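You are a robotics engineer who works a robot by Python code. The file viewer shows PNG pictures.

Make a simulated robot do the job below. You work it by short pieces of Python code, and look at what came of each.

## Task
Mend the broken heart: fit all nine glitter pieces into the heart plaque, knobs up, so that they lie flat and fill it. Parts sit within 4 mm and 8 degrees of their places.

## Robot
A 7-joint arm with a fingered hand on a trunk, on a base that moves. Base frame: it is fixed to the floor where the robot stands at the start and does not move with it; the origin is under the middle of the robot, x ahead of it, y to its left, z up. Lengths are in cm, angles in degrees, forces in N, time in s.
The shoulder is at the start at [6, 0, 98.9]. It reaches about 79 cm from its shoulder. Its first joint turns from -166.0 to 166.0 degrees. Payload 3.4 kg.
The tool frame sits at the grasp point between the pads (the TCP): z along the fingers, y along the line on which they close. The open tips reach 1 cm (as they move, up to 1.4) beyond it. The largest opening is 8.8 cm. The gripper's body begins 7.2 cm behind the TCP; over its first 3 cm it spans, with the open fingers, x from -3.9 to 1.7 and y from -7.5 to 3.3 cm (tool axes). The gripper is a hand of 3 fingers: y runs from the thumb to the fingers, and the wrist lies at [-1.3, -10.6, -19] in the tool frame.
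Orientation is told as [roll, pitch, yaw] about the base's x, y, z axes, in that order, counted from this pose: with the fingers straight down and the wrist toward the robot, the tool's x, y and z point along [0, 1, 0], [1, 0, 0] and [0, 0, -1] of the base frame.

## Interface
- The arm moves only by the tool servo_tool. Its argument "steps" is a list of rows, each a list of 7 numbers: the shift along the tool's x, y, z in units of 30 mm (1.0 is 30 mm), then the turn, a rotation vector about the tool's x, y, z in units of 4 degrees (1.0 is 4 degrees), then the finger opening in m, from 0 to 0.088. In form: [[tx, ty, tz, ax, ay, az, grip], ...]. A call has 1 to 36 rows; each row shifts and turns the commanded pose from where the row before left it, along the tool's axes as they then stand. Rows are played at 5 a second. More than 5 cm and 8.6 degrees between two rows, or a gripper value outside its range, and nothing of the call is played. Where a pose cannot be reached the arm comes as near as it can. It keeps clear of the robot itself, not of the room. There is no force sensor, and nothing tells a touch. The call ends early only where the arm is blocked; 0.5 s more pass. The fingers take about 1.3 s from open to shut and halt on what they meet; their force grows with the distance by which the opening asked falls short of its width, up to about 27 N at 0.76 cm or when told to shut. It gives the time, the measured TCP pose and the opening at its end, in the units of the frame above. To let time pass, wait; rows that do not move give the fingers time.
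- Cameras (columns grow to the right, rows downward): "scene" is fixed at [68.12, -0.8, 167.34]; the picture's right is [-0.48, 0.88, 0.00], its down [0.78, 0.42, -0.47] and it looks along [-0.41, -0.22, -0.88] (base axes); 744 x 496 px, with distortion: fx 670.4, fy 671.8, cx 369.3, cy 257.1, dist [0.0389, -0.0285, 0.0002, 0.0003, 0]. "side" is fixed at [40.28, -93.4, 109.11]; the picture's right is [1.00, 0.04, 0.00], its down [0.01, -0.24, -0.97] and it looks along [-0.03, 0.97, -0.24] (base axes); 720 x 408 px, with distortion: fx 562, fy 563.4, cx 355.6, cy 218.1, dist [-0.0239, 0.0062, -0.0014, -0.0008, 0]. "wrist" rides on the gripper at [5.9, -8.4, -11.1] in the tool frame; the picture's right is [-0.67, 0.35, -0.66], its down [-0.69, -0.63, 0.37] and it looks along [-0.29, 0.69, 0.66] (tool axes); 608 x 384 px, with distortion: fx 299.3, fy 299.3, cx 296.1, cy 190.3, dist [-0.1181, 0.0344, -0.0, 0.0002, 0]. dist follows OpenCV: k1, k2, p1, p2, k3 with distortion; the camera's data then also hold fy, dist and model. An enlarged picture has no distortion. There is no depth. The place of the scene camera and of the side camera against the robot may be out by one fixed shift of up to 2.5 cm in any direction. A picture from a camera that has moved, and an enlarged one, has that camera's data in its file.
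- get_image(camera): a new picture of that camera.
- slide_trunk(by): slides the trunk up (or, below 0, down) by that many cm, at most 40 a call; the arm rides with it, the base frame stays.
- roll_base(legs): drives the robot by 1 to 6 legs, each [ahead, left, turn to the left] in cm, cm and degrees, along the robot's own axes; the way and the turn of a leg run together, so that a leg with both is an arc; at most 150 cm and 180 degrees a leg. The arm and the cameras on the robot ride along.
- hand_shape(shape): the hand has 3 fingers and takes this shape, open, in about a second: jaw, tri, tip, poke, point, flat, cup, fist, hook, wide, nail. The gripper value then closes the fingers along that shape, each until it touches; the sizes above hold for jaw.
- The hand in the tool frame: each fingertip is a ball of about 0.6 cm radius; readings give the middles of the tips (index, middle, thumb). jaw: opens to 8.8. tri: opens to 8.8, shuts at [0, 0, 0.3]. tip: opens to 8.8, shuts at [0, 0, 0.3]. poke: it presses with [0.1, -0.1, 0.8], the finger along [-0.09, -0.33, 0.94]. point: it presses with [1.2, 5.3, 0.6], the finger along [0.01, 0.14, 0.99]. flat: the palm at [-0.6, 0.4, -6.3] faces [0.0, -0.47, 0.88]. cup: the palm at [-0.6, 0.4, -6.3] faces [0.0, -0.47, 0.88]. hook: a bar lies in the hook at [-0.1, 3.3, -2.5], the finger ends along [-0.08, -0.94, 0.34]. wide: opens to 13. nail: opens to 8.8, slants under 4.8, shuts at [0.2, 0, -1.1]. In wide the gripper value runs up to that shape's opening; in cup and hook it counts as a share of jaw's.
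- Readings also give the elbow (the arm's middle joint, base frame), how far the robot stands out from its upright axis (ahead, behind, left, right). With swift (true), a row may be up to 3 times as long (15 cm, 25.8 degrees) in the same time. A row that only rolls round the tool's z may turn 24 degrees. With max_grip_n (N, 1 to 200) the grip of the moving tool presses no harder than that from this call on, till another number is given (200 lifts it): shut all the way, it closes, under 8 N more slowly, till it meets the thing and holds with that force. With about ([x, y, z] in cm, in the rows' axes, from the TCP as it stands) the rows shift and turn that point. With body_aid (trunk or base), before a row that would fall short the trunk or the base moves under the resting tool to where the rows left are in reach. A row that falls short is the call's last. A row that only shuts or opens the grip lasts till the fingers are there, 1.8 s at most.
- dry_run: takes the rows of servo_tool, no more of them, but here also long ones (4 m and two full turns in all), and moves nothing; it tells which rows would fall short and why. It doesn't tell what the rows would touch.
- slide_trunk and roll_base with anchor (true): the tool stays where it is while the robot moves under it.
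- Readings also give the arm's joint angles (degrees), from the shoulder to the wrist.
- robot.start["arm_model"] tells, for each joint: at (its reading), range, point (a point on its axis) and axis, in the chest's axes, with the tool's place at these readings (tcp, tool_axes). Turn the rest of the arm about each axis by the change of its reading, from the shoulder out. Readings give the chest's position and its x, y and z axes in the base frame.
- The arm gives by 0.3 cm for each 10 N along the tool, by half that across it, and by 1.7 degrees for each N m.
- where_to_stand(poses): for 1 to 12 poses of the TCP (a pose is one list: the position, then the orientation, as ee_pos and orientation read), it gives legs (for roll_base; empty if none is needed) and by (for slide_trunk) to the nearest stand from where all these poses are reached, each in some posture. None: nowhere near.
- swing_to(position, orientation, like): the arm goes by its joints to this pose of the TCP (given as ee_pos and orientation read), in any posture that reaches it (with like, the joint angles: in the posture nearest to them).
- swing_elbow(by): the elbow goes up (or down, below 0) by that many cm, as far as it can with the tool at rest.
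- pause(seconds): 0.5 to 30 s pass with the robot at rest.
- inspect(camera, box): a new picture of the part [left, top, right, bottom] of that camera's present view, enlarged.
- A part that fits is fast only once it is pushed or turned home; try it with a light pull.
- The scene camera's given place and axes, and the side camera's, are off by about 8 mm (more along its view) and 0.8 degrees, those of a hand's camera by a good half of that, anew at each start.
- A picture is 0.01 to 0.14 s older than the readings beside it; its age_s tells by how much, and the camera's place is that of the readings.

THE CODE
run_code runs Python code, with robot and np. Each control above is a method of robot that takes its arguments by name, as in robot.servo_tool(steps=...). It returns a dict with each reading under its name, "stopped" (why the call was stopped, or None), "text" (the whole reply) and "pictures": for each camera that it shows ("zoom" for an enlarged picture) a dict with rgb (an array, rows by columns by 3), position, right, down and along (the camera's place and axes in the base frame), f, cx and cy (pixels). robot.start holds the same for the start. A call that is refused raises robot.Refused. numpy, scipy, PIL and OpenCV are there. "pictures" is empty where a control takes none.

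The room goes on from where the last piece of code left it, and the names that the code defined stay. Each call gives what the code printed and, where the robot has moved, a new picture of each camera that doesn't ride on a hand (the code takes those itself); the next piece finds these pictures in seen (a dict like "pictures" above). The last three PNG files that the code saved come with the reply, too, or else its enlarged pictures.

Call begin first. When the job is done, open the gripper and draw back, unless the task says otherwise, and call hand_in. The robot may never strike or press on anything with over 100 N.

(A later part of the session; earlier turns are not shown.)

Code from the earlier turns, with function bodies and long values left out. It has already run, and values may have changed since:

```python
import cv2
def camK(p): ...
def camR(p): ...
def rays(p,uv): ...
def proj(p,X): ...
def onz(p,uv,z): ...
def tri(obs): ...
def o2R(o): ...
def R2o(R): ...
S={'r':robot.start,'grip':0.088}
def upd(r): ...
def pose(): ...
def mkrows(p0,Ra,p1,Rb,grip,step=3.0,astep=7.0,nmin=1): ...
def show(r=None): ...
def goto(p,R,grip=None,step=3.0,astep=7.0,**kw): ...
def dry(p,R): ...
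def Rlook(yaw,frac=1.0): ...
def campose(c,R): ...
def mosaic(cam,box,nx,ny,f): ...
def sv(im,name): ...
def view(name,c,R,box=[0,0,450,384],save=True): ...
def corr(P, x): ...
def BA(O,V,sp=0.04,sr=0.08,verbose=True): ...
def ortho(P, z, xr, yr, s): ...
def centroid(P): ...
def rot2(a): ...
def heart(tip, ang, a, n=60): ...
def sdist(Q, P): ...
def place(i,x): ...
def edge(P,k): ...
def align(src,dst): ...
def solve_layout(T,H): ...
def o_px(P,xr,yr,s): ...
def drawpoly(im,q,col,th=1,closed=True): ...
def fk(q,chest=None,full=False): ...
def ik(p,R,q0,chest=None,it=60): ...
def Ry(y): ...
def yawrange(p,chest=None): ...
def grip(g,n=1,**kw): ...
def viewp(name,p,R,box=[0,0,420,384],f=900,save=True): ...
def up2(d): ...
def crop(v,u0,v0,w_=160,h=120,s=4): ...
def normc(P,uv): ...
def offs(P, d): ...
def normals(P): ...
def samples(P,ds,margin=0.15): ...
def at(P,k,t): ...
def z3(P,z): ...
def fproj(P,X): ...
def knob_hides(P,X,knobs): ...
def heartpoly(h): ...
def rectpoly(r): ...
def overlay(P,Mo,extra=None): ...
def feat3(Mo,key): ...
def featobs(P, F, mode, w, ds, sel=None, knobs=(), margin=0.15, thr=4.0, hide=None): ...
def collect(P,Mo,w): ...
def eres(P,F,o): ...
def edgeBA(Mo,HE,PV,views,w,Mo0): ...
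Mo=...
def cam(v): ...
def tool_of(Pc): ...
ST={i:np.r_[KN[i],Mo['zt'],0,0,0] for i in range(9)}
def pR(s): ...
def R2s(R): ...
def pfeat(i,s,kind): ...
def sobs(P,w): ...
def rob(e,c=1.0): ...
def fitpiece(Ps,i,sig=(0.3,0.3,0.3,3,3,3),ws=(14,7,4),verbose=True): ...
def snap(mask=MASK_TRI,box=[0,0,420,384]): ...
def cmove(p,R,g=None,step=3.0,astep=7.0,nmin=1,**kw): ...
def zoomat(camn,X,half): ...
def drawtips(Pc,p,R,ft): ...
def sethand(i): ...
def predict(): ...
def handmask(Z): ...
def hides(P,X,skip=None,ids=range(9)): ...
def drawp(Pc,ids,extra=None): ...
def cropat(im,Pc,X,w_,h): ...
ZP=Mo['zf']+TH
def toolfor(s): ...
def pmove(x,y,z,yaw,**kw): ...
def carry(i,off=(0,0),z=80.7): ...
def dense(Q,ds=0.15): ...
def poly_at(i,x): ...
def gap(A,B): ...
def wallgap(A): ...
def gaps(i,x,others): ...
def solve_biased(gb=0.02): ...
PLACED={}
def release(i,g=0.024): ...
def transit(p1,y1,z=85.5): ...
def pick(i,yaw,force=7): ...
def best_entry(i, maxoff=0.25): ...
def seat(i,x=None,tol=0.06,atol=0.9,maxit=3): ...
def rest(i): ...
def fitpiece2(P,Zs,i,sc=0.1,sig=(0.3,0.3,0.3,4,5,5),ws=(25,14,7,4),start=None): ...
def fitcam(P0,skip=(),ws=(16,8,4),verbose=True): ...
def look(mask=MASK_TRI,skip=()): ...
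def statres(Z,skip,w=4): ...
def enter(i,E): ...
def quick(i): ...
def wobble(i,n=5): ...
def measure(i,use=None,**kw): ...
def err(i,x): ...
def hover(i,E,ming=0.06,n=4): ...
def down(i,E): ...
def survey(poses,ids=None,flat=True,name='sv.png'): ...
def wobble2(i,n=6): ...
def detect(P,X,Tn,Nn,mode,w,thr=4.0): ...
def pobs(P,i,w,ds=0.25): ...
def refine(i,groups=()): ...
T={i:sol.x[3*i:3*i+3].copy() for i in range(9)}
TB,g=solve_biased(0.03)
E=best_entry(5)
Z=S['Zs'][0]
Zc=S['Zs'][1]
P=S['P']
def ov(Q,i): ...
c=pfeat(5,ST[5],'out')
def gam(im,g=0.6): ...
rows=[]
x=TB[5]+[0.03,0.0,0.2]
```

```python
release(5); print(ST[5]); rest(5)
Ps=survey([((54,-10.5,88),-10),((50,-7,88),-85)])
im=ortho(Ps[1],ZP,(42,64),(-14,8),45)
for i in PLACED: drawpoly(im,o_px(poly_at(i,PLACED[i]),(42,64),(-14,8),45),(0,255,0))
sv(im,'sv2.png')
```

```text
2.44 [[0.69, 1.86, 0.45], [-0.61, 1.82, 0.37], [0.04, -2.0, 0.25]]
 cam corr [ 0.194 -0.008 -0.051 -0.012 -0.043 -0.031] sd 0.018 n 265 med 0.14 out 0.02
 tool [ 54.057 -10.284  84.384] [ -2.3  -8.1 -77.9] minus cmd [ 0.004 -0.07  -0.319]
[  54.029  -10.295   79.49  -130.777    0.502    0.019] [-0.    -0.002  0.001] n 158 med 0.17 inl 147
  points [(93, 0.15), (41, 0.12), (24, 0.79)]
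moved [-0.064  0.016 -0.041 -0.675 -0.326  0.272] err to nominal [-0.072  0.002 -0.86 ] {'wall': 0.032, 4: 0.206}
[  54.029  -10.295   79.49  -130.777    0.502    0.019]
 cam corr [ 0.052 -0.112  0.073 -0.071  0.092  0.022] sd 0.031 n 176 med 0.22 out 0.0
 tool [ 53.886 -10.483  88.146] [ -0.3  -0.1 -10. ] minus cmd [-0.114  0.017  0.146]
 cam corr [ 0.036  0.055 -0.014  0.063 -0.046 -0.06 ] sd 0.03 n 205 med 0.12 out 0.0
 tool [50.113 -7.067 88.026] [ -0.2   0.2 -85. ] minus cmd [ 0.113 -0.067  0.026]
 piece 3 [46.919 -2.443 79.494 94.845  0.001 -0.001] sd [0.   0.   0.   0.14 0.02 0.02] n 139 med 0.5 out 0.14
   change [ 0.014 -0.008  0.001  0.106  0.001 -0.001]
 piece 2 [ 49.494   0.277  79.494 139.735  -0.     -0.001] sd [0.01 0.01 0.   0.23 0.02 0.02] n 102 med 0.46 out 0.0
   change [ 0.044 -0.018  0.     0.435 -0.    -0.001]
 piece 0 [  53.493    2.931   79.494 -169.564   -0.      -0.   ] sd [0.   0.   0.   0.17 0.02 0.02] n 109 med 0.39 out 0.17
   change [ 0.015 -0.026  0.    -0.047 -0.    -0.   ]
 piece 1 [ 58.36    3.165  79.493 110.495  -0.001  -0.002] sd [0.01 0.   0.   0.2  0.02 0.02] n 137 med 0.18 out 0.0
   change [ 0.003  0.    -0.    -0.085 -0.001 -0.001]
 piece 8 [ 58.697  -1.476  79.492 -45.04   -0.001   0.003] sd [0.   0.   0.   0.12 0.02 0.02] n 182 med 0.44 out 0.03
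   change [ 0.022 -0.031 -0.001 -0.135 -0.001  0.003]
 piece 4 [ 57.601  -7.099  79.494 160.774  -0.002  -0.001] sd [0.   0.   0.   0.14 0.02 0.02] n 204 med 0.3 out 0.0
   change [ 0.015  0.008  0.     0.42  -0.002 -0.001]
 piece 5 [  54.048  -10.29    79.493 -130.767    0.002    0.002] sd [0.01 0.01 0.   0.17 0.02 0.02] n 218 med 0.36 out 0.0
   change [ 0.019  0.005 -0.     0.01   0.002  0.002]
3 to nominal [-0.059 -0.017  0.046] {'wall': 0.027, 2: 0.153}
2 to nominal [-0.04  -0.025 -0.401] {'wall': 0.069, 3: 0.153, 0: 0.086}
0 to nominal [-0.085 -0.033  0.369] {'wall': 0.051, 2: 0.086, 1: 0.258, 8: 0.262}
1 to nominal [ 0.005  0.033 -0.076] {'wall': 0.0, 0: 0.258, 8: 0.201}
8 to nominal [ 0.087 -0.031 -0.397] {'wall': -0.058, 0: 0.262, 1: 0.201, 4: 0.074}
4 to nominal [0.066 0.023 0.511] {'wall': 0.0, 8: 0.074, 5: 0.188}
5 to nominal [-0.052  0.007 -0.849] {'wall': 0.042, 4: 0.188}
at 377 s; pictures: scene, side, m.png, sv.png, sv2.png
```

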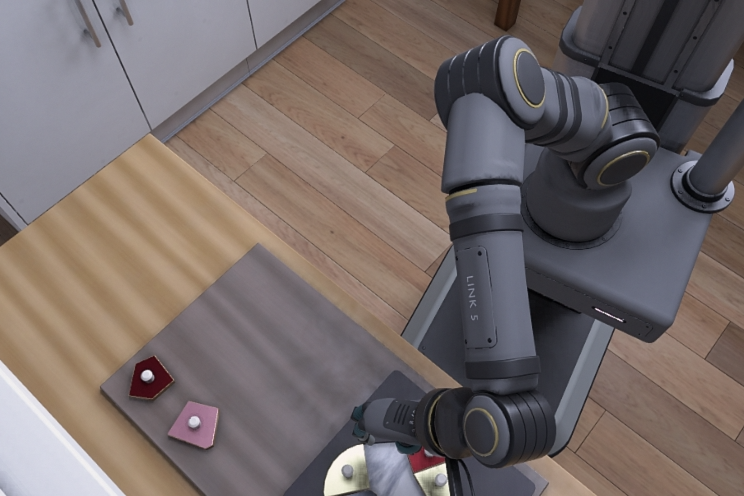

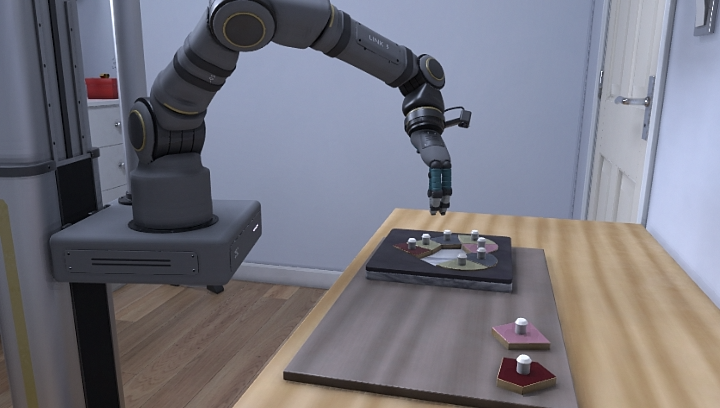

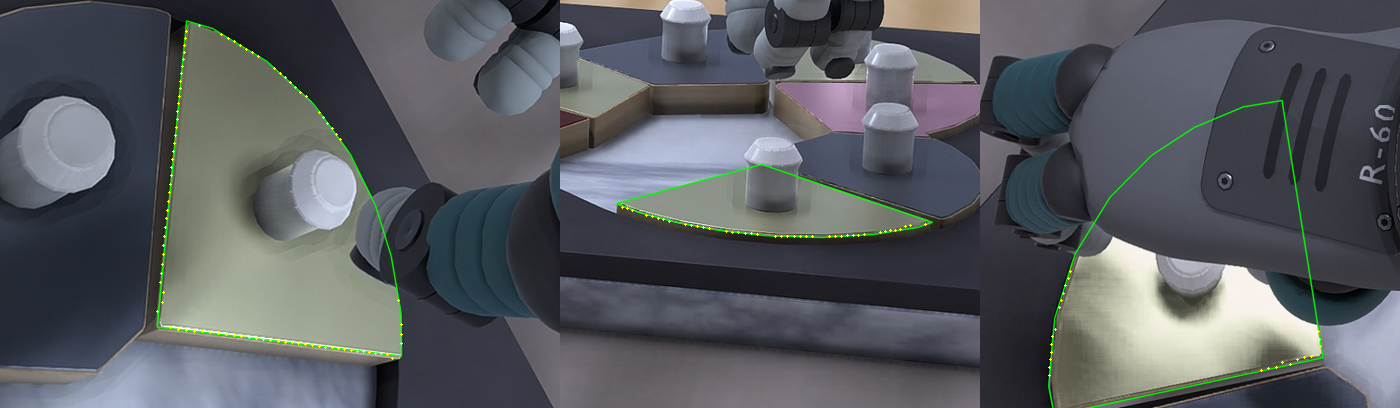

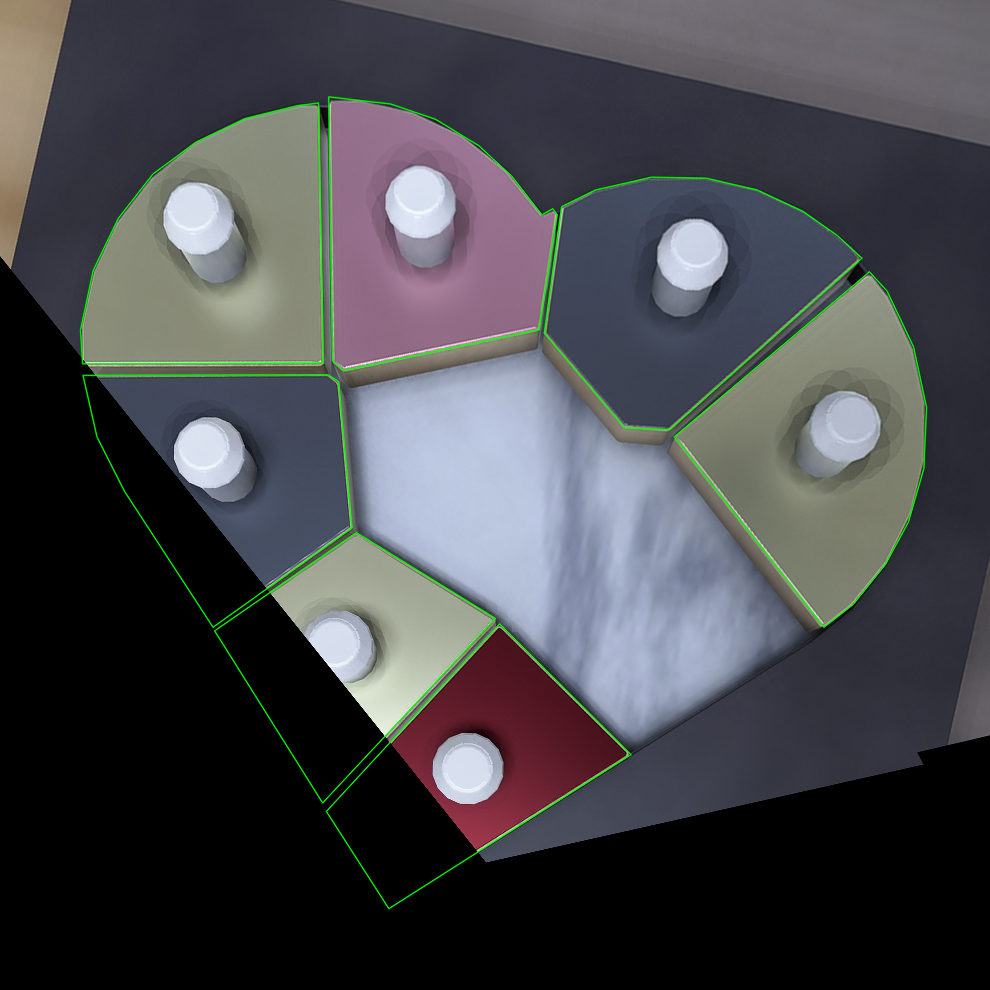

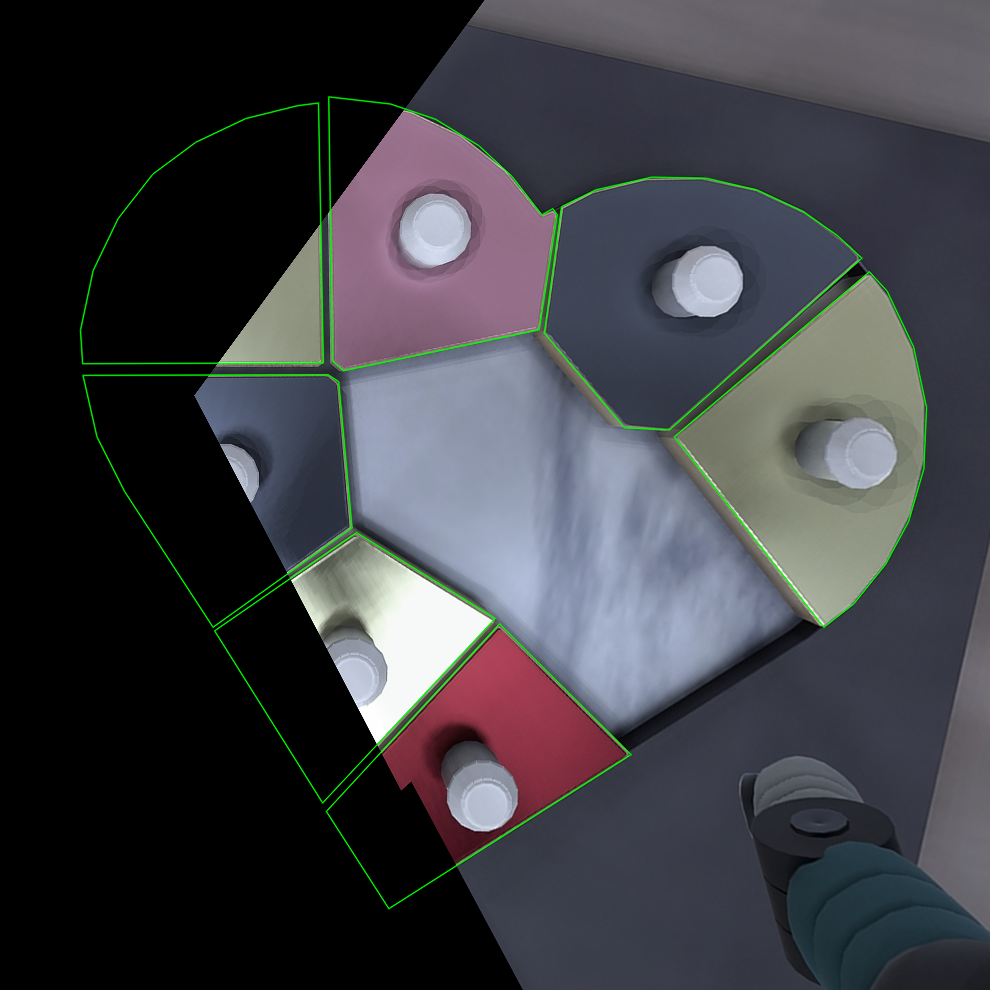

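```python
from scipy.optimize import minimize
def best_entry(i,reg=0.1):
    def f(d):
        x=TB[i]+d*[1,1,20]; return -(min(gaps_raw(i,x))-reg*np.hypot(*d[:2]))
    best=min((minimize(f,d0,method='Nelder-Mead',options=dict(initial_simplex=np.vstack([d0,d0+0.05*np.eye(3)]),xatol=0.003,fatol=0.001)) for d0 in (np.zeros(3),np.array([0.05,0.05,0]),np.array([-0.05,0.03,-0.02]))),key=lambda s:s.fun)
    x=TB[i]+best.x*[1,1,20]; print('entry',x,x-TB[i],gaps(i,x,PLACED)); return x
def gaps_raw(i,x):
    A=poly_at(i,x); return [wallgap(A)]+[gap(A,poly_at(j,xj)) for j,xj in PLACED.items() if j!=i]
print(gaps(7,TB[7],PLACED)); E=best_entry(7); print(gaps(6,TB[6],{**PLACED,7:TB[7]}))
pick(7,-25,force=4)
```

```text
{'wall': 0.028, 3: 0.149, 2: 0.15, 4: 0.223, 5: 0.066}
entry [ 50.811  -6.487 -60.069] [ 0.076  0.107 -0.525] {'wall': 0.132, 3: 0.147, 2: 0.125, 4: 0.152, 5: 0.126}
{'wall': 2.808, 3: 0.333, 2: 0.15, 0: 0.111, 1: 0.606, 8: 0.224, 4: 0.187, 7: 0.15}
t 382.0 [57.94, -30.78, 81.18] [0.3, -0.2, -25.4] open 2.25 J [-109.4, -70.8, -111.3, 74.1, -84.2, 42.5, 32.5] elb [17.17, -22.39, 106.36] stop None
 cam corr [-0.034  0.023  0.031 -0.    -0.066  0.043] sd 0.034 n 79 med 0.23 out 0.0
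 tool [ 57.767 -30.712  81.218] [  0.3  -0.3 -25.2] minus cmd [-0.109  0.104 -0.084]
 piece 7 [ 58.031 -30.84   78.101  -0.014  -0.001   0.   ] sd [0.01 0.01 0.   0.22 0.02 0.02] n 84 med 0.37 out 0.21
 shift [ 0.002  0.002 -0.001]
 cam corr [-0.016  0.023 -0.128 -0.045 -0.012  0.039] sd 0.029 n 69 med 0.14 out 0.0
 tool [ 57.919 -30.958  79.318] [  0.    0.  -24.6] minus cmd [ 0.044 -0.142  0.016]
0.81 [[0.77, 0.99, 0.27], [-0.63, 0.93, 0.3], [-0.03, -1.02, 0.17]]
 in hand [0.043 0.151 1.201]
0.73 [[0.66, 1.07, 0.29], [-0.63, 0.93, 0.3], [-0.03, -1.02, 0.17]]
 cam corr [ 0.014 -0.045 -0.006  0.008 -0.005  0.02 ] sd 0.046 n 34 med 0.08 out 0.0
 tool [ 57.8   -30.809  81.248] [ -0.1  -0.  -25.2] minus cmd [-0.075  0.007 -0.054]
[ 57.891 -30.797  80.124  -1.146   0.511   1.235] [-0.024  0.047  0.01 ] n 206 med 0.28 inl 169
  points [(75, 0.29), (80, 0.21), (51, 0.54)]
 in hand [0.019 0.119 1.134]
at 390 s; pictures: scene, side, m.png
```

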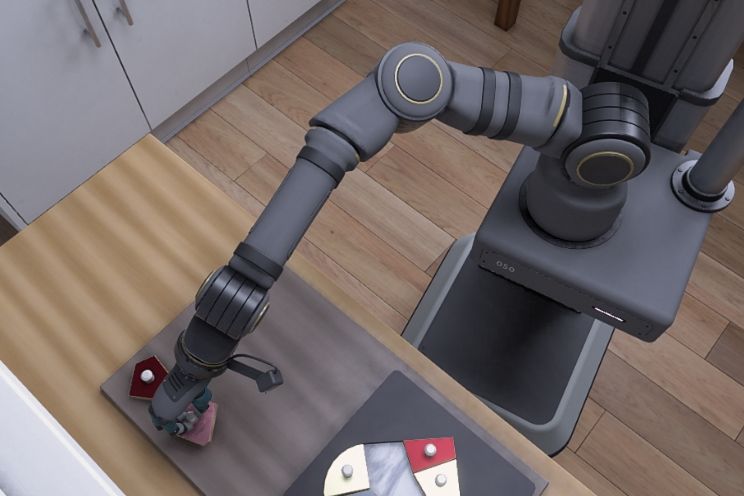

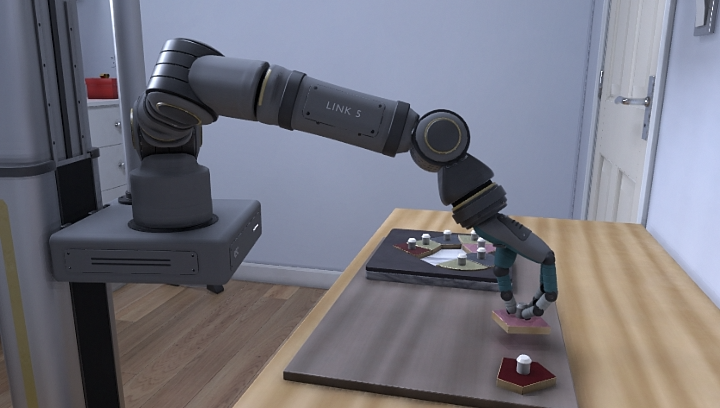

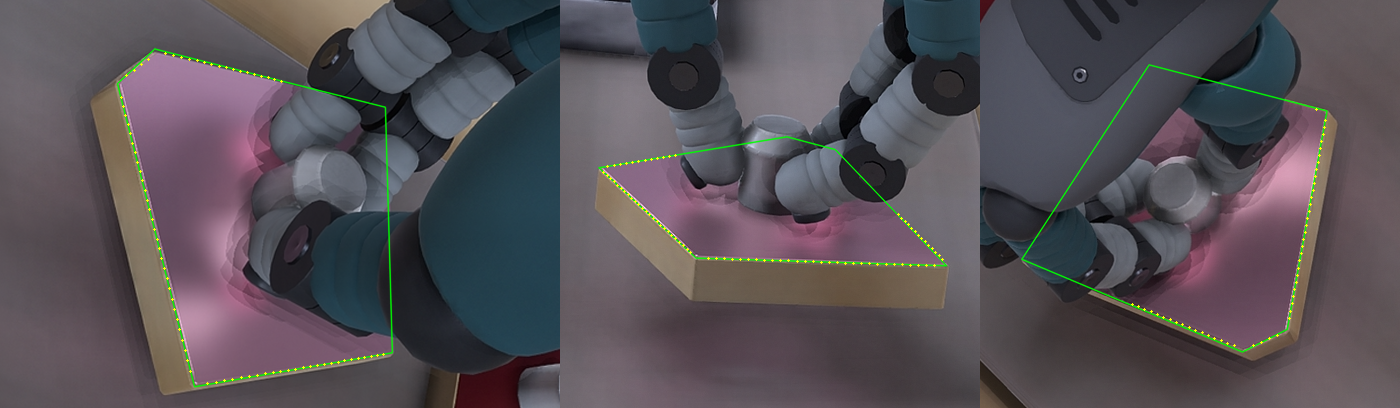

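```python
carry(7,E[:2]-T[7][:2],z=80.9)
measure(7,ws=(25,14,7,4))
ok=hover(7,E); print(ok)
```

```text
t 396.5 [50.86, -6.41, 82.18] [-0.5, -1.2, -83.6] open 0.73 J [-142.6, -50.3, -121.8, 97.8, -80.5, 84.2, 130.9] elb [24.54, -10.72, 113.97] stop None
[[0.66, 1.07, 0.29], [-0.63, 0.93, 0.3], [-0.03, -1.02, 0.17]]
 cam corr [-0.001  0.095  0.011 -0.024  0.09  -0.009] sd 0.012 n 354 med 0.13 out 0.0
 tool [50.924 -6.325 82.216] [ -0.5  -1.2 -83.7] minus cmd [0.148 0.019 0.185]
[ 50.91   -6.515  81.031 -60.239   0.872   0.947] [-0.009 -0.003  0.007] n 209 med 0.53 inl 156
  points [(75, 0.65), (97, 0.43), (37, 0.57)]
 in hand [-0.015  0.16   1.195]
 cam corr [-0.001  0.005  0.005 -0.009  0.118  0.014] sd 0.011 n 360 med 0.16 out 0.01
 tool [50.798 -6.253 81.735] [  0.5  -2.1 -83.8] minus cmd [ 0.003  0.028 -0.003]
[ 50.806  -6.461  80.557 -60.253   0.016  -0.423] [-0.01  -0.003  0.006] n 209 med 0.52 inl 146
  points [(75, 0.77), (92, 0.34), (42, 0.73)]
 in hand [-0.013  0.162  1.19 ]
HOVER [-0.004  0.026 -0.184] tilt [ 0.016 -0.423] {'wall': 0.137, 3: 0.127, 2: 0.111, 4: 0.155, 5: 0.141}
True
at 398 s; pictures: scene, side, m.png
```

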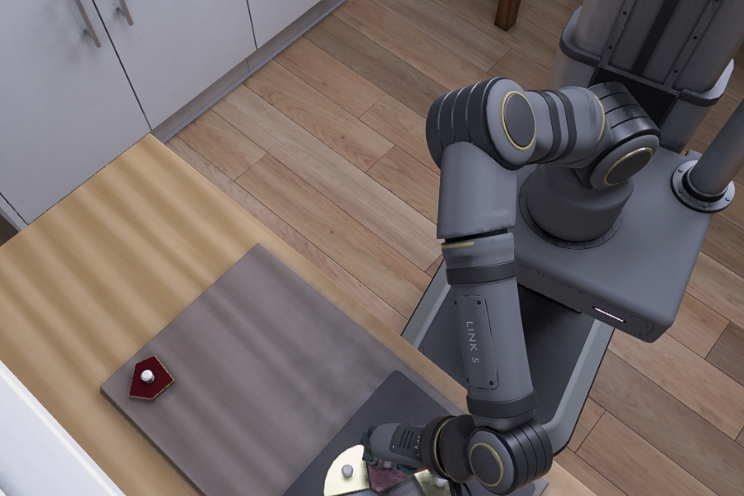

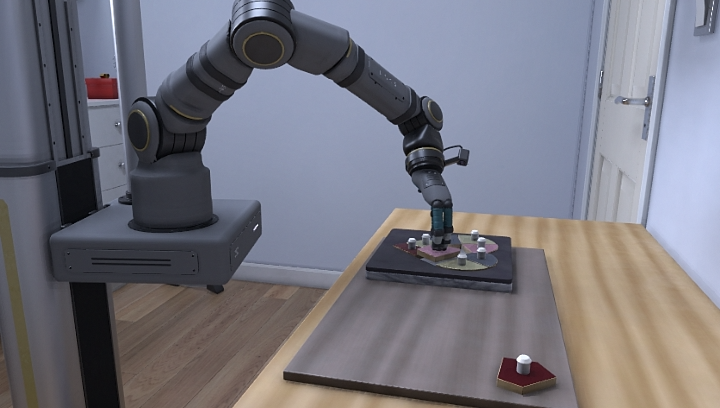

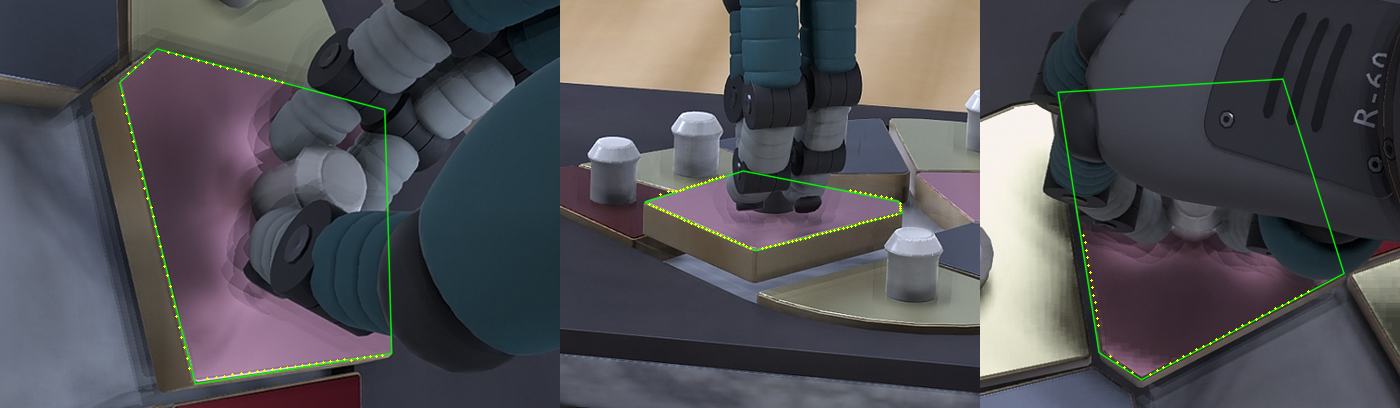

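```python
def down(i,E,zs=(0.72,0.42,0.14)):
    for z in ZP+np.array(zs):
        pmove(E[0],E[1],z,E[2],step=0.12); measure(i); g=gaps(i,ST[i][[0,1,3]],PLACED); print('DOWN',round(z-ZP,2),'dz',round(ST[i][2]-z,3),err(i,E),'tilt',ST[i][4:],g)
        if ST[i][2]-z>0.12 or np.abs(ST[i][4:]).max()>2.5: return False
    return True
ok=down(7,E); print(ok)
```

```text
cam corr [-0.015 -0.005 -0.027 -0.002  0.039  0.055] sd 0.011 n 355 med 0.16 out 0.01
 tool [50.864 -6.34  81.393] [ -0.1  -2.3 -83.2] minus cmd [ 0.064 -0.058 -0.004]
[ 50.863  -6.561  80.205 -60.021  -0.676   0.296] [-0.008 -0.002  0.005] n 201 med 0.47 inl 141
  points [(75, 0.6), (86, 0.28), (40, 0.5)]
 in hand [-0.018  0.169  1.201]
DOWN 0.72 dz -0.008 [ 0.052 -0.074  0.048] tilt [-0.676  0.296] {'wall': 0.129, 3: 0.235, 2: 0.213, 4: 0.097, 5: 0.036}
 cam corr [-0.013 -0.01  -0.028 -0.036  0.039  0.048] sd 0.011 n 358 med 0.15 out 0.01
 tool [50.797 -6.284 81.05 ] [  0.4  -1.7 -83.3] minus cmd [-0.001 -0.002 -0.06 ]
[ 50.803  -6.479  79.865 -59.799   0.336  -0.35 ] [-0.009 -0.002  0.005] n 208 med 0.61 inl 134
  points [(75, 0.66), (89, 0.29), (44, 1.04)]
 in hand [-0.015  0.159  1.195]
DOWN 0.42 dz -0.048 [-0.007  0.008  0.27 ] tilt [ 0.336 -0.35 ] {'wall': 0.143, 3: 0.127, 2: 0.105, 4: 0.16, 5: 0.126}
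 cam corr [ 0.077 -0.033 -0.014 -0.088  0.053 -0.072] sd 0.01 n 359 med 0.18 out 0.01
 tool [50.835 -6.292 80.856] [ -0.1  -1.9 -83.8] minus cmd [ 0.031 -0.005  0.035]
[ 50.843  -6.511  79.663 -60.59   -0.422   0.068] [-0.005 -0.001  0.004] n 186 med 0.39 inl 137
  points [(74, 0.54), (76, 0.22), (36, 0.39)]
 in hand [-0.009  0.179  1.204]
DOWN 0.14 dz 0.03 [ 0.032 -0.024 -0.521] tilt [-0.422  0.068] {'wall': 0.121, 3: 0.176, 2: 0.184, 4: 0.111, 5: 0.065}
True
at 403 s; pictures: scene, side, m.png
```

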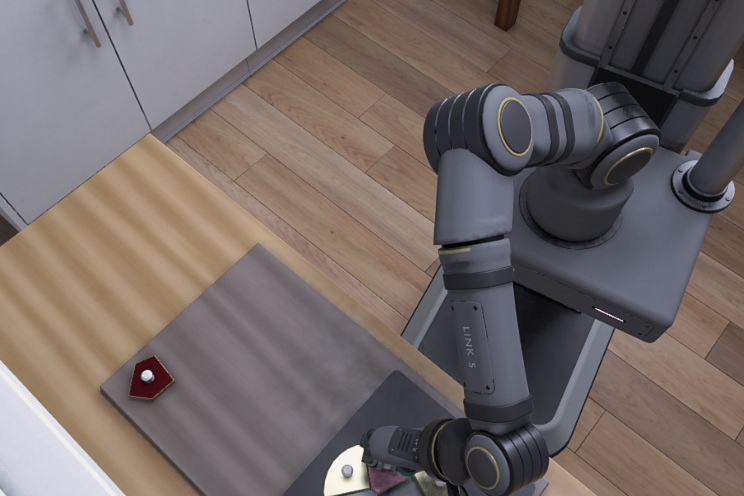

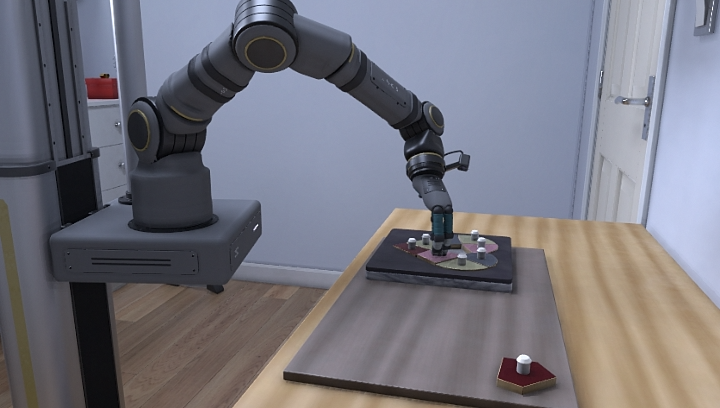

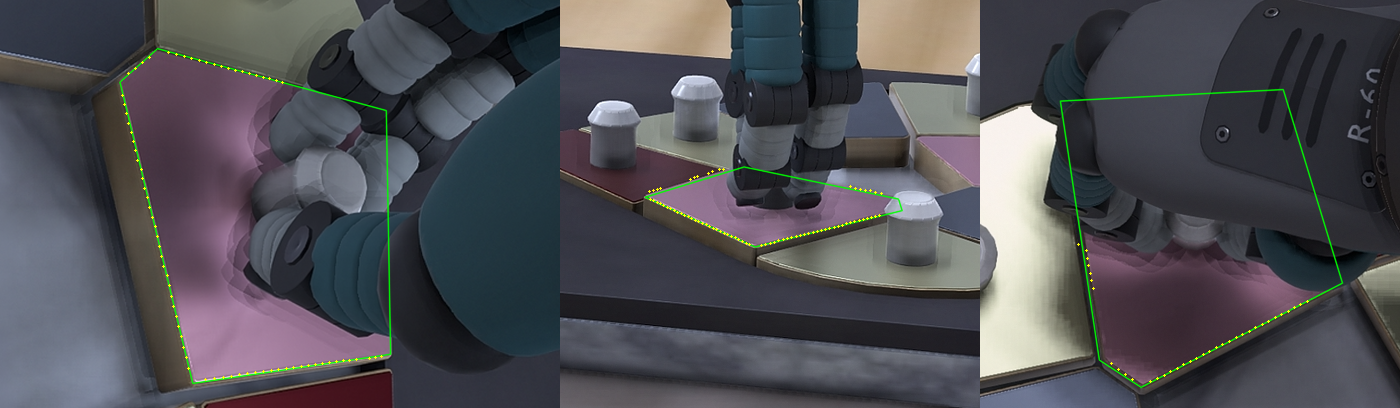

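```python
x=TB[7]+[-0.04,0.0,0.0]; print(gaps(7,x,PLACED))
if seat(7,x): release(7)
```

```text
{'wall': -0.003, 3: 0.12, 2: 0.147, 4: 0.263, 5: 0.091}
 cam corr [ 0.006 -0.056  0.012 -0.134  0.     0.021] sd 0.01 n 368 med 0.17 out 0.01
 tool [50.636 -6.325 80.672] [  0.4  -1.7 -82.8] minus cmd [-0.039  0.06   0.01 ]
[ 50.649  -6.531  79.485 -59.652   0.217  -0.419] [-0.008 -0.002  0.005] n 202 med 0.6 inl 144
  points [(72, 0.61), (91, 0.31), (39, 0.7)]
 in hand [-0.013  0.17   1.197]
ERR [-0.045  0.063 -0.109] dz -0.008 {'wall': -0.004, 3: 0.048, 2: 0.095, 4: 0.311, 5: 0.173}
 cam corr [ 0.097  0.001  0.129  0.04   0.042 -0.072] sd 0.01 n 368 med 0.2 out 0.01
 tool [50.677 -6.386 80.642] [ -0.1  -1.9 -82.8] minus cmd [-0.006 -0.    -0.012]
[ 50.687  -6.592  79.468 -59.791   0.111   0.025] [-0.008 -0.002  0.005] n 204 med 0.65 inl 138
  points [(73, 0.78), (92, 0.4), (39, 0.8)]
 in hand [-0.005  0.165  1.186]
ERR [-0.007  0.002 -0.247] dz -0.026 {'wall': -0.018, 3: 0.123, 2: 0.143, 4: 0.271, 5: 0.109}
2.18 [[0.81, 1.79, 0.34], [-0.66, 1.82, 0.32], [-0.04, -1.79, 0.26]]
 cam corr [ 0.069 -0.096 -0.005 -0.006  0.044 -0.009] sd 0.015 n 398 med 0.14 out 0.0
 tool [50.611 -6.327 84.648] [ -0.1  -1.9 -82.8] minus cmd [-0.057  0.061  0.001]
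[ 50.666  -6.581  79.484 -59.629   0.357   0.222] [-0.02   0.001  0.003] n 262 med 0.56 inl 185
  points [(103, 0.75), (104, 0.38), (55, 0.74)]
moved [-0.021  0.011  0.016  0.162  0.245  0.197] err to nominal [-0.088 -0.005  0.054] {'wall': -0.021, 3: 0.094, 2: 0.136, 4: 0.292, 5: 0.123}
at 410 s; pictures: scene, side, m.png
```

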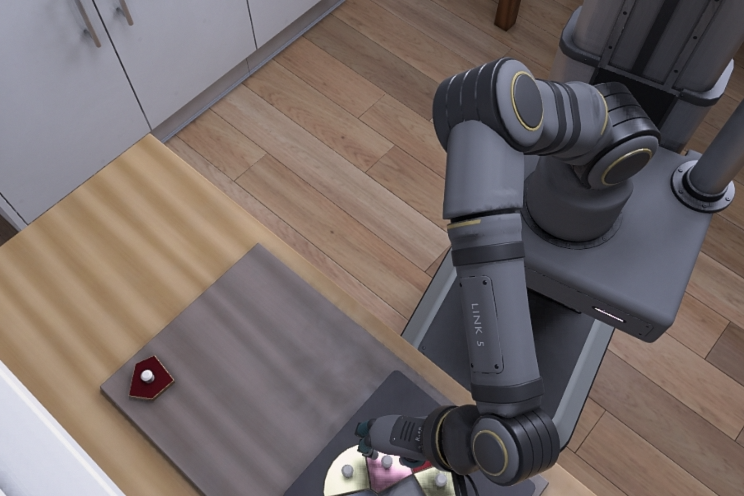

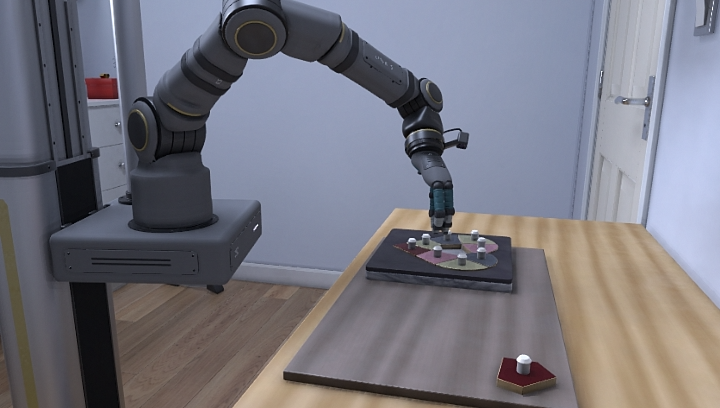

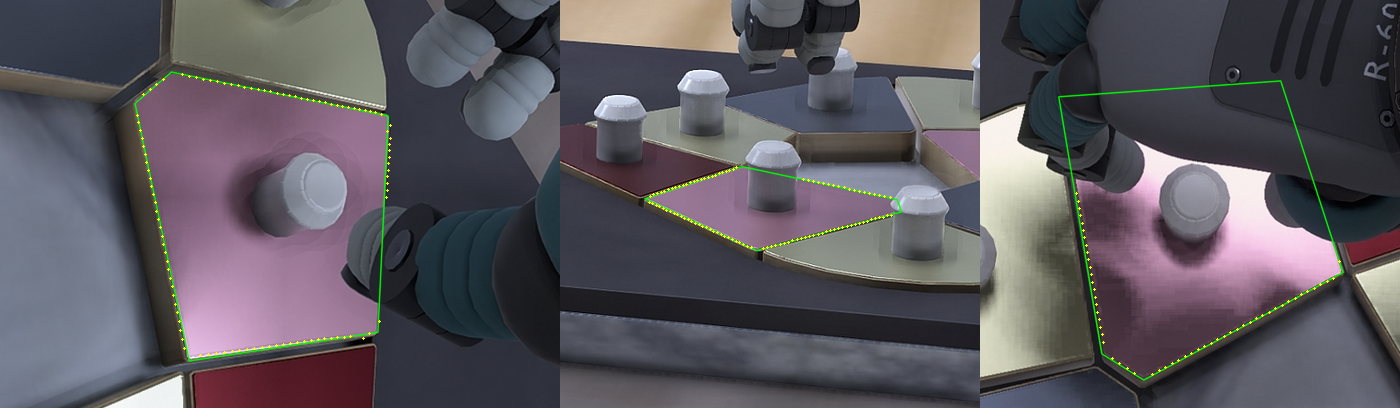

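```python
rest(7)
Ps=survey([((50,-7,88),-85),((56,-9,88),-5)])
E=best_entry(6,reg=0.0)
ims=[]
for Q in Ps:
    im=gam(ortho(Q,ZP,(49.5,58),(-6.8,1.7),80),0.7); drawpoly(im,o_px(poly_at(6,E),(49.5,58),(-6.8,1.7),80),(255,0,0)); ims.append(im)
sv(np.hstack(ims),'sv.png')
```

```text
cam corr [-0.022  0.044 -0.024 -0.021 -0.045 -0.02 ] sd 0.032 n 125 med 0.07 out 0.0
 tool [50.045 -7.135 87.989] [ -0.2   0.1 -84.7] minus cmd [ 0.045 -0.135 -0.011]
 cam corr [ 0.046 -0.027 -0.09  -0.009 -0.01   0.054] sd 0.038 n 70 med 0.07 out 0.0
 tool [56.026 -8.948 88.011] [-0.  -0.2 -5.3] minus cmd [0.026 0.052 0.011]
 piece 3 [46.903 -2.445 79.494 94.938  0.001 -0.003] sd [0.01 0.01 0.   0.19 0.02 0.02] n 109 med 0.74 out 0.2
   change [-0.016 -0.002  0.     0.092  0.001 -0.001]
 piece 2 [ 49.483   0.283  79.494 139.721  -0.     -0.001] sd [0.01 0.01 0.   0.21 0.02 0.02] n 93 med 0.29 out 0.06
   change [-0.011  0.006  0.    -0.013  0.    -0.   ]
 piece 0 [  53.475    2.943   79.494 -169.473   -0.      -0.001] sd [0.   0.   0.   0.15 0.02 0.02] n 114 med 0.49 out 0.08
   change [-0.017  0.011  0.     0.091  0.    -0.   ]
 piece 1 [ 58.347   3.175  79.493 110.51   -0.002  -0.003] sd [0.01 0.01 0.   0.21 0.02 0.02] n 137 med 0.22 out 0.0
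   change [-0.013  0.01  -0.     0.015 -0.001 -0.001]
 piece 8 [ 58.686  -1.468  79.492 -45.084  -0.001   0.005] sd [0.   0.   0.   0.13 0.02 0.02] n 181 med 0.53 out 0.01
   change [-0.011  0.009 -0.001 -0.045 -0.001  0.002]
 piece 4 [ 57.595  -7.104  79.493 160.803  -0.004  -0.002] sd [0.   0.01 0.   0.14 0.02 0.02] n 203 med 0.32 out 0.0
   change [-0.006 -0.005 -0.     0.029 -0.001 -0.001]
 piece 5 [  54.03   -10.286   79.492 -130.883    0.004    0.004] sd [0.01 0.01 0.   0.15 0.02 0.02] n 217 med 0.25 out 0.0
   change [-0.019  0.003 -0.    -0.117  0.002  0.001]
 piece 7 [ 50.677  -6.565  79.492 -59.535   0.001   0.001] sd [0.   0.   0.   0.14 0.02 0.02] n 197 med 0.57 out 0.03
   change [ 0.011  0.016 -0.001  0.094  0.001  0.001]
3 to nominal [-0.076 -0.019  0.138] {'wall': 0.007, 2: 0.158, 7: 0.1}
2 to nominal [-0.052 -0.019 -0.414] {'wall': 0.057, 3: 0.158, 0: 0.08, 7: 0.125}
0 to nominal [-0.103 -0.021  0.46 ] {'wall': 0.03, 2: 0.08, 1: 0.267, 8: 0.267}
1 to nominal [-0.008  0.043 -0.061] {'wall': -0.01, 0: 0.267, 8: 0.2}
8 to nominal [ 0.075 -0.022 -0.442] {'wall': -0.048, 0: 0.267, 1: 0.2, 4: 0.085}
4 to nominal [0.06  0.018 0.54 ] {'wall': 0.006, 8: 0.085, 5: 0.187, 7: 0.276}
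5 to nominal [-0.071  0.01  -0.966] {'wall': 0.041, 4: 0.187, 7: 0.103}
7 to nominal [-0.077  0.011  0.148] {'wall': -0.003, 3: 0.1, 2: 0.125, 4: 0.276, 5: 0.103}
entry [53.803 -2.504 75.284] [ 0.022 -0.026  0.068] {'wall': 2.783, 3: 0.37, 2: 0.194, 0: 0.152, 1: 0.612, 8: 0.194, 4: 0.152, 7: 0.151}
at 417 s; pictures: scene, side, sv.png
```

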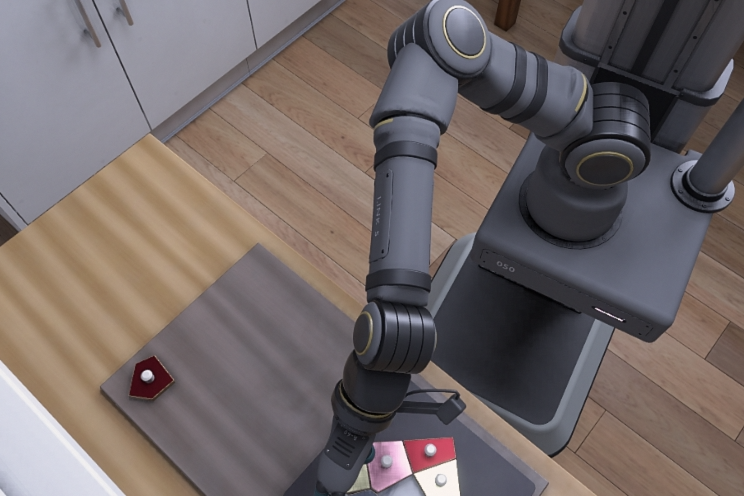

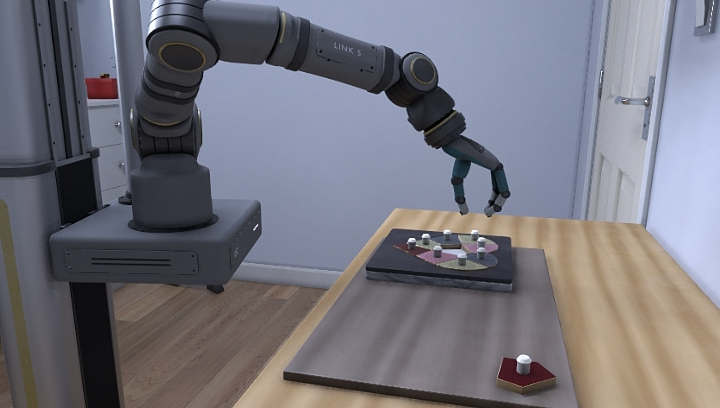

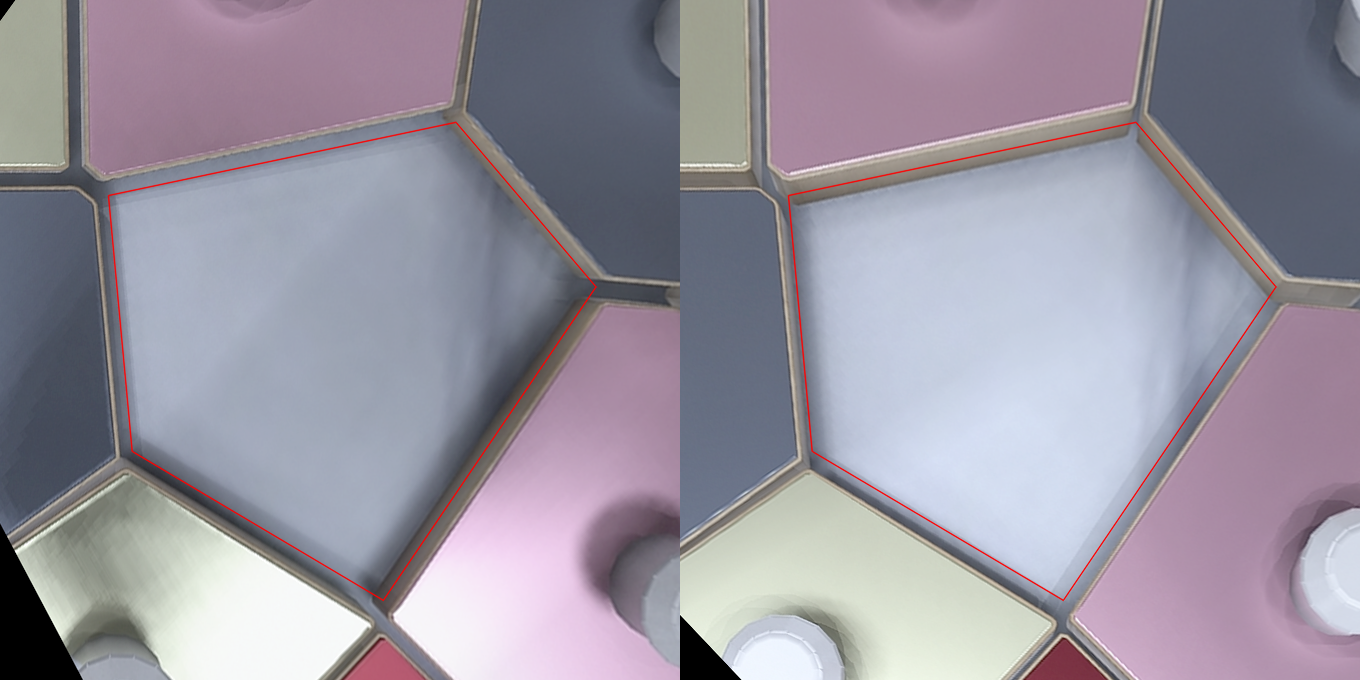

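```python
E=E+[-0.015,0.015,0]
pick(6,-32,force=4)
```

```text
t 422.1 [55.91, -39.9, 81.09] [0.4, 0.1, -31.9] open 2.18 J [-111.0, -75.0, -113.7, 55.7, -74.9, 44.2, 18.5] elb [18.2, -22.68, 104.13] stop None
 cam corr [ 0.029 -0.054 -0.018  0.019  0.014  0.011] sd 0.039 n 56 med 0.04 out 0.0
 tool [ 55.907 -39.983  81.101] [  0.2  -0.  -31.7] minus cmd [ 0.108 -0.047 -0.2  ]
 piece 6 [ 55.947 -39.981  78.102   0.095  -0.      0.   ] sd [0.   0.01 0.   0.17 0.02 0.02] n 90 med 0.06 out 0.0
 shift [-0.  0. -0.]
 cam corr [-0.017  0.087  0.035 -0.028 -0.01  -0.009] sd 0.042 n 34 med 0.06 out 0.0
 tool [ 55.71  -39.862  79.294] [ -0.2   0.2 -31.8] minus cmd [-0.089  0.074 -0.008]
0.37 [[0.81, 0.85, 0.4], [-0.67, 0.81, 0.28], [0.0, -0.97, 0.34]]
 in hand [0.04  0.149 1.2  ]
0.45 [[0.81, 0.85, 0.4], [-0.84, 0.79, 0.31], [-0.11, -0.97, 0.31]]
 cam corr [ 0.056 -0.052  0.014  0.022  0.023 -0.004] sd 0.055 n 1 med 0.0 out 0.0
 tool [ 55.761 -39.906  81.267] [  0.4   0.1 -32.3] minus cmd [-0.038  0.03  -0.035]
[ 55.805 -39.921  80.103   1.539   0.831   1.367] [-0.015 -0.    -0.008] n 201 med 0.1 inl 200
  points [(71, 0.09), (77, 0.09), (53, 0.11)]
 in hand [0.011 0.059 1.155]
at 430 s; pictures: scene, side, m.png
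```

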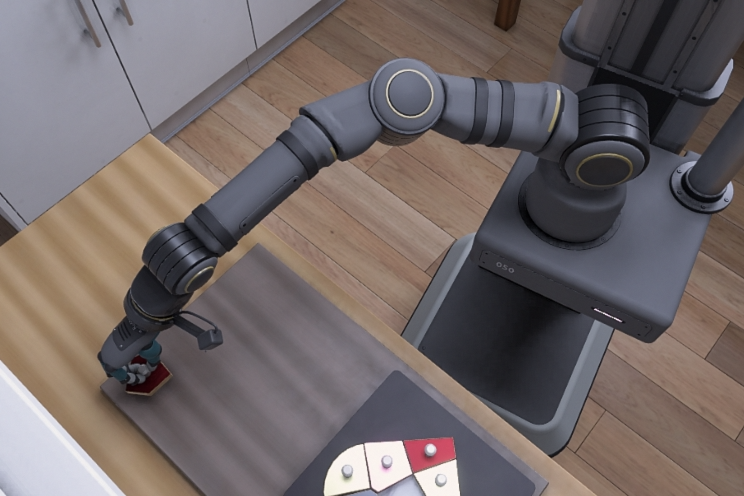

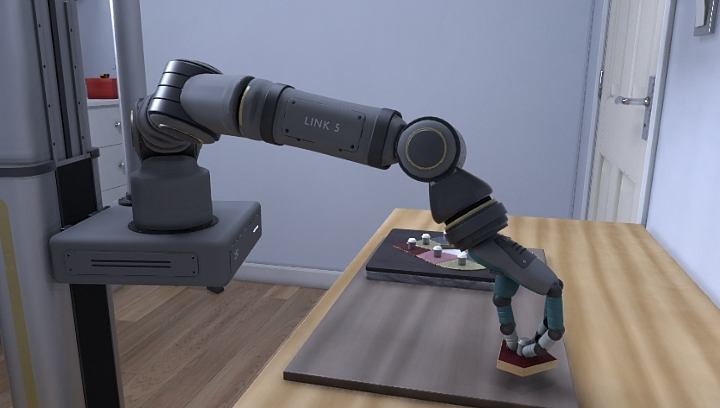

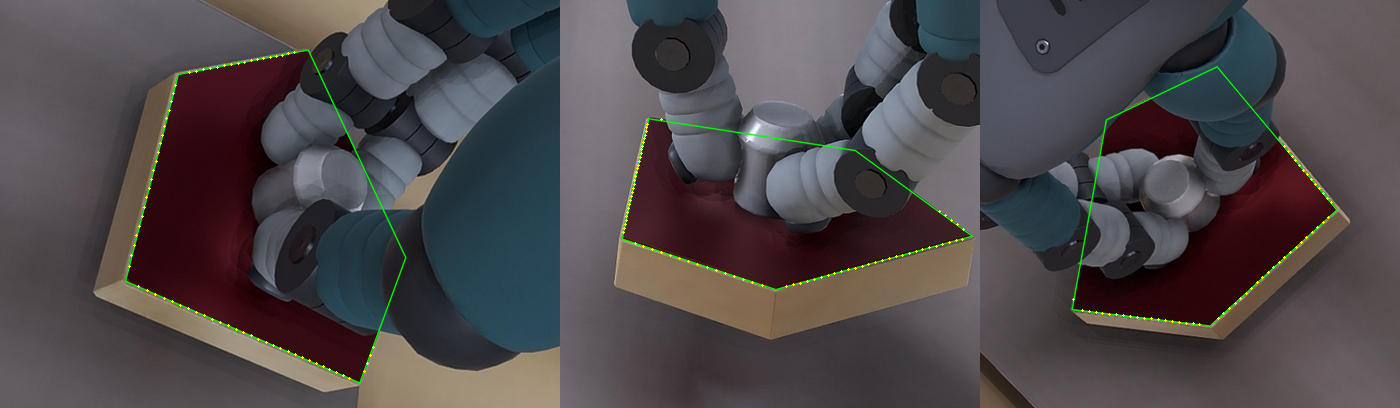

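```python
carry(6,E[:2]-T[6][:2],z=81.0)
measure(6,ws=(25,14,7,4))
ok=hover(6,E); print(ok)
```

```text
t 438.1 [53.74, -2.62, 82.16] [0.4, -1.5, 41.5] open 0.45 J [-110.8, -69.2, -101.4, 100.6, -56.0, 39.2, -23.0] elb [17.83, -21.93, 107.42] stop None
[[0.81, 0.85, 0.4], [-0.84, 0.79, 0.31], [-0.11, -0.97, 0.31]]
 cam corr [ 0.077  0.022  0.081  0.021 -0.11  -0.041] sd 0.015 n 381 med 0.37 out 0.0
 tool [53.663 -2.575 82.084] [ 0.4 -1.5 41.6] minus cmd [-0.071 -0.012 -0.07 ]
[53.721 -2.529 80.959 74.484 -0.463 -0.166] [-0.002  0.001  0.001] n 154 med 0.11 inl 147
  points [(71, 0.08), (83, 0.18), (0, 0.0)]
 in hand [-0.014  0.045  1.127]
 cam corr [ 0.09  -0.06  -0.05   0.076 -0.026 -0.065] sd 0.014 n 382 med 0.38 out 0.02
 tool [53.758 -2.594 81.666] [ 0.9 -1.6 42.1] minus cmd [ 0.026 -0.05  -0.01 ]
[53.81  -2.54  80.541 74.971 -0.038  0.14 ] [-0.002  0.     0.   ] n 153 med 0.12 inl 144
  points [(71, 0.08), (82, 0.26), (0, 0.0)]
 in hand [-0.014  0.044  1.127]
HOVER [ 0.021 -0.051 -0.313] tilt [-0.038  0.14 ] {'wall': 2.784, 3: 0.373, 2: 0.225, 0: 0.182, 1: 0.636, 8: 0.191, 4: 0.116, 7: 0.113}
True
at 440 s; pictures: scene, side, m.png
```

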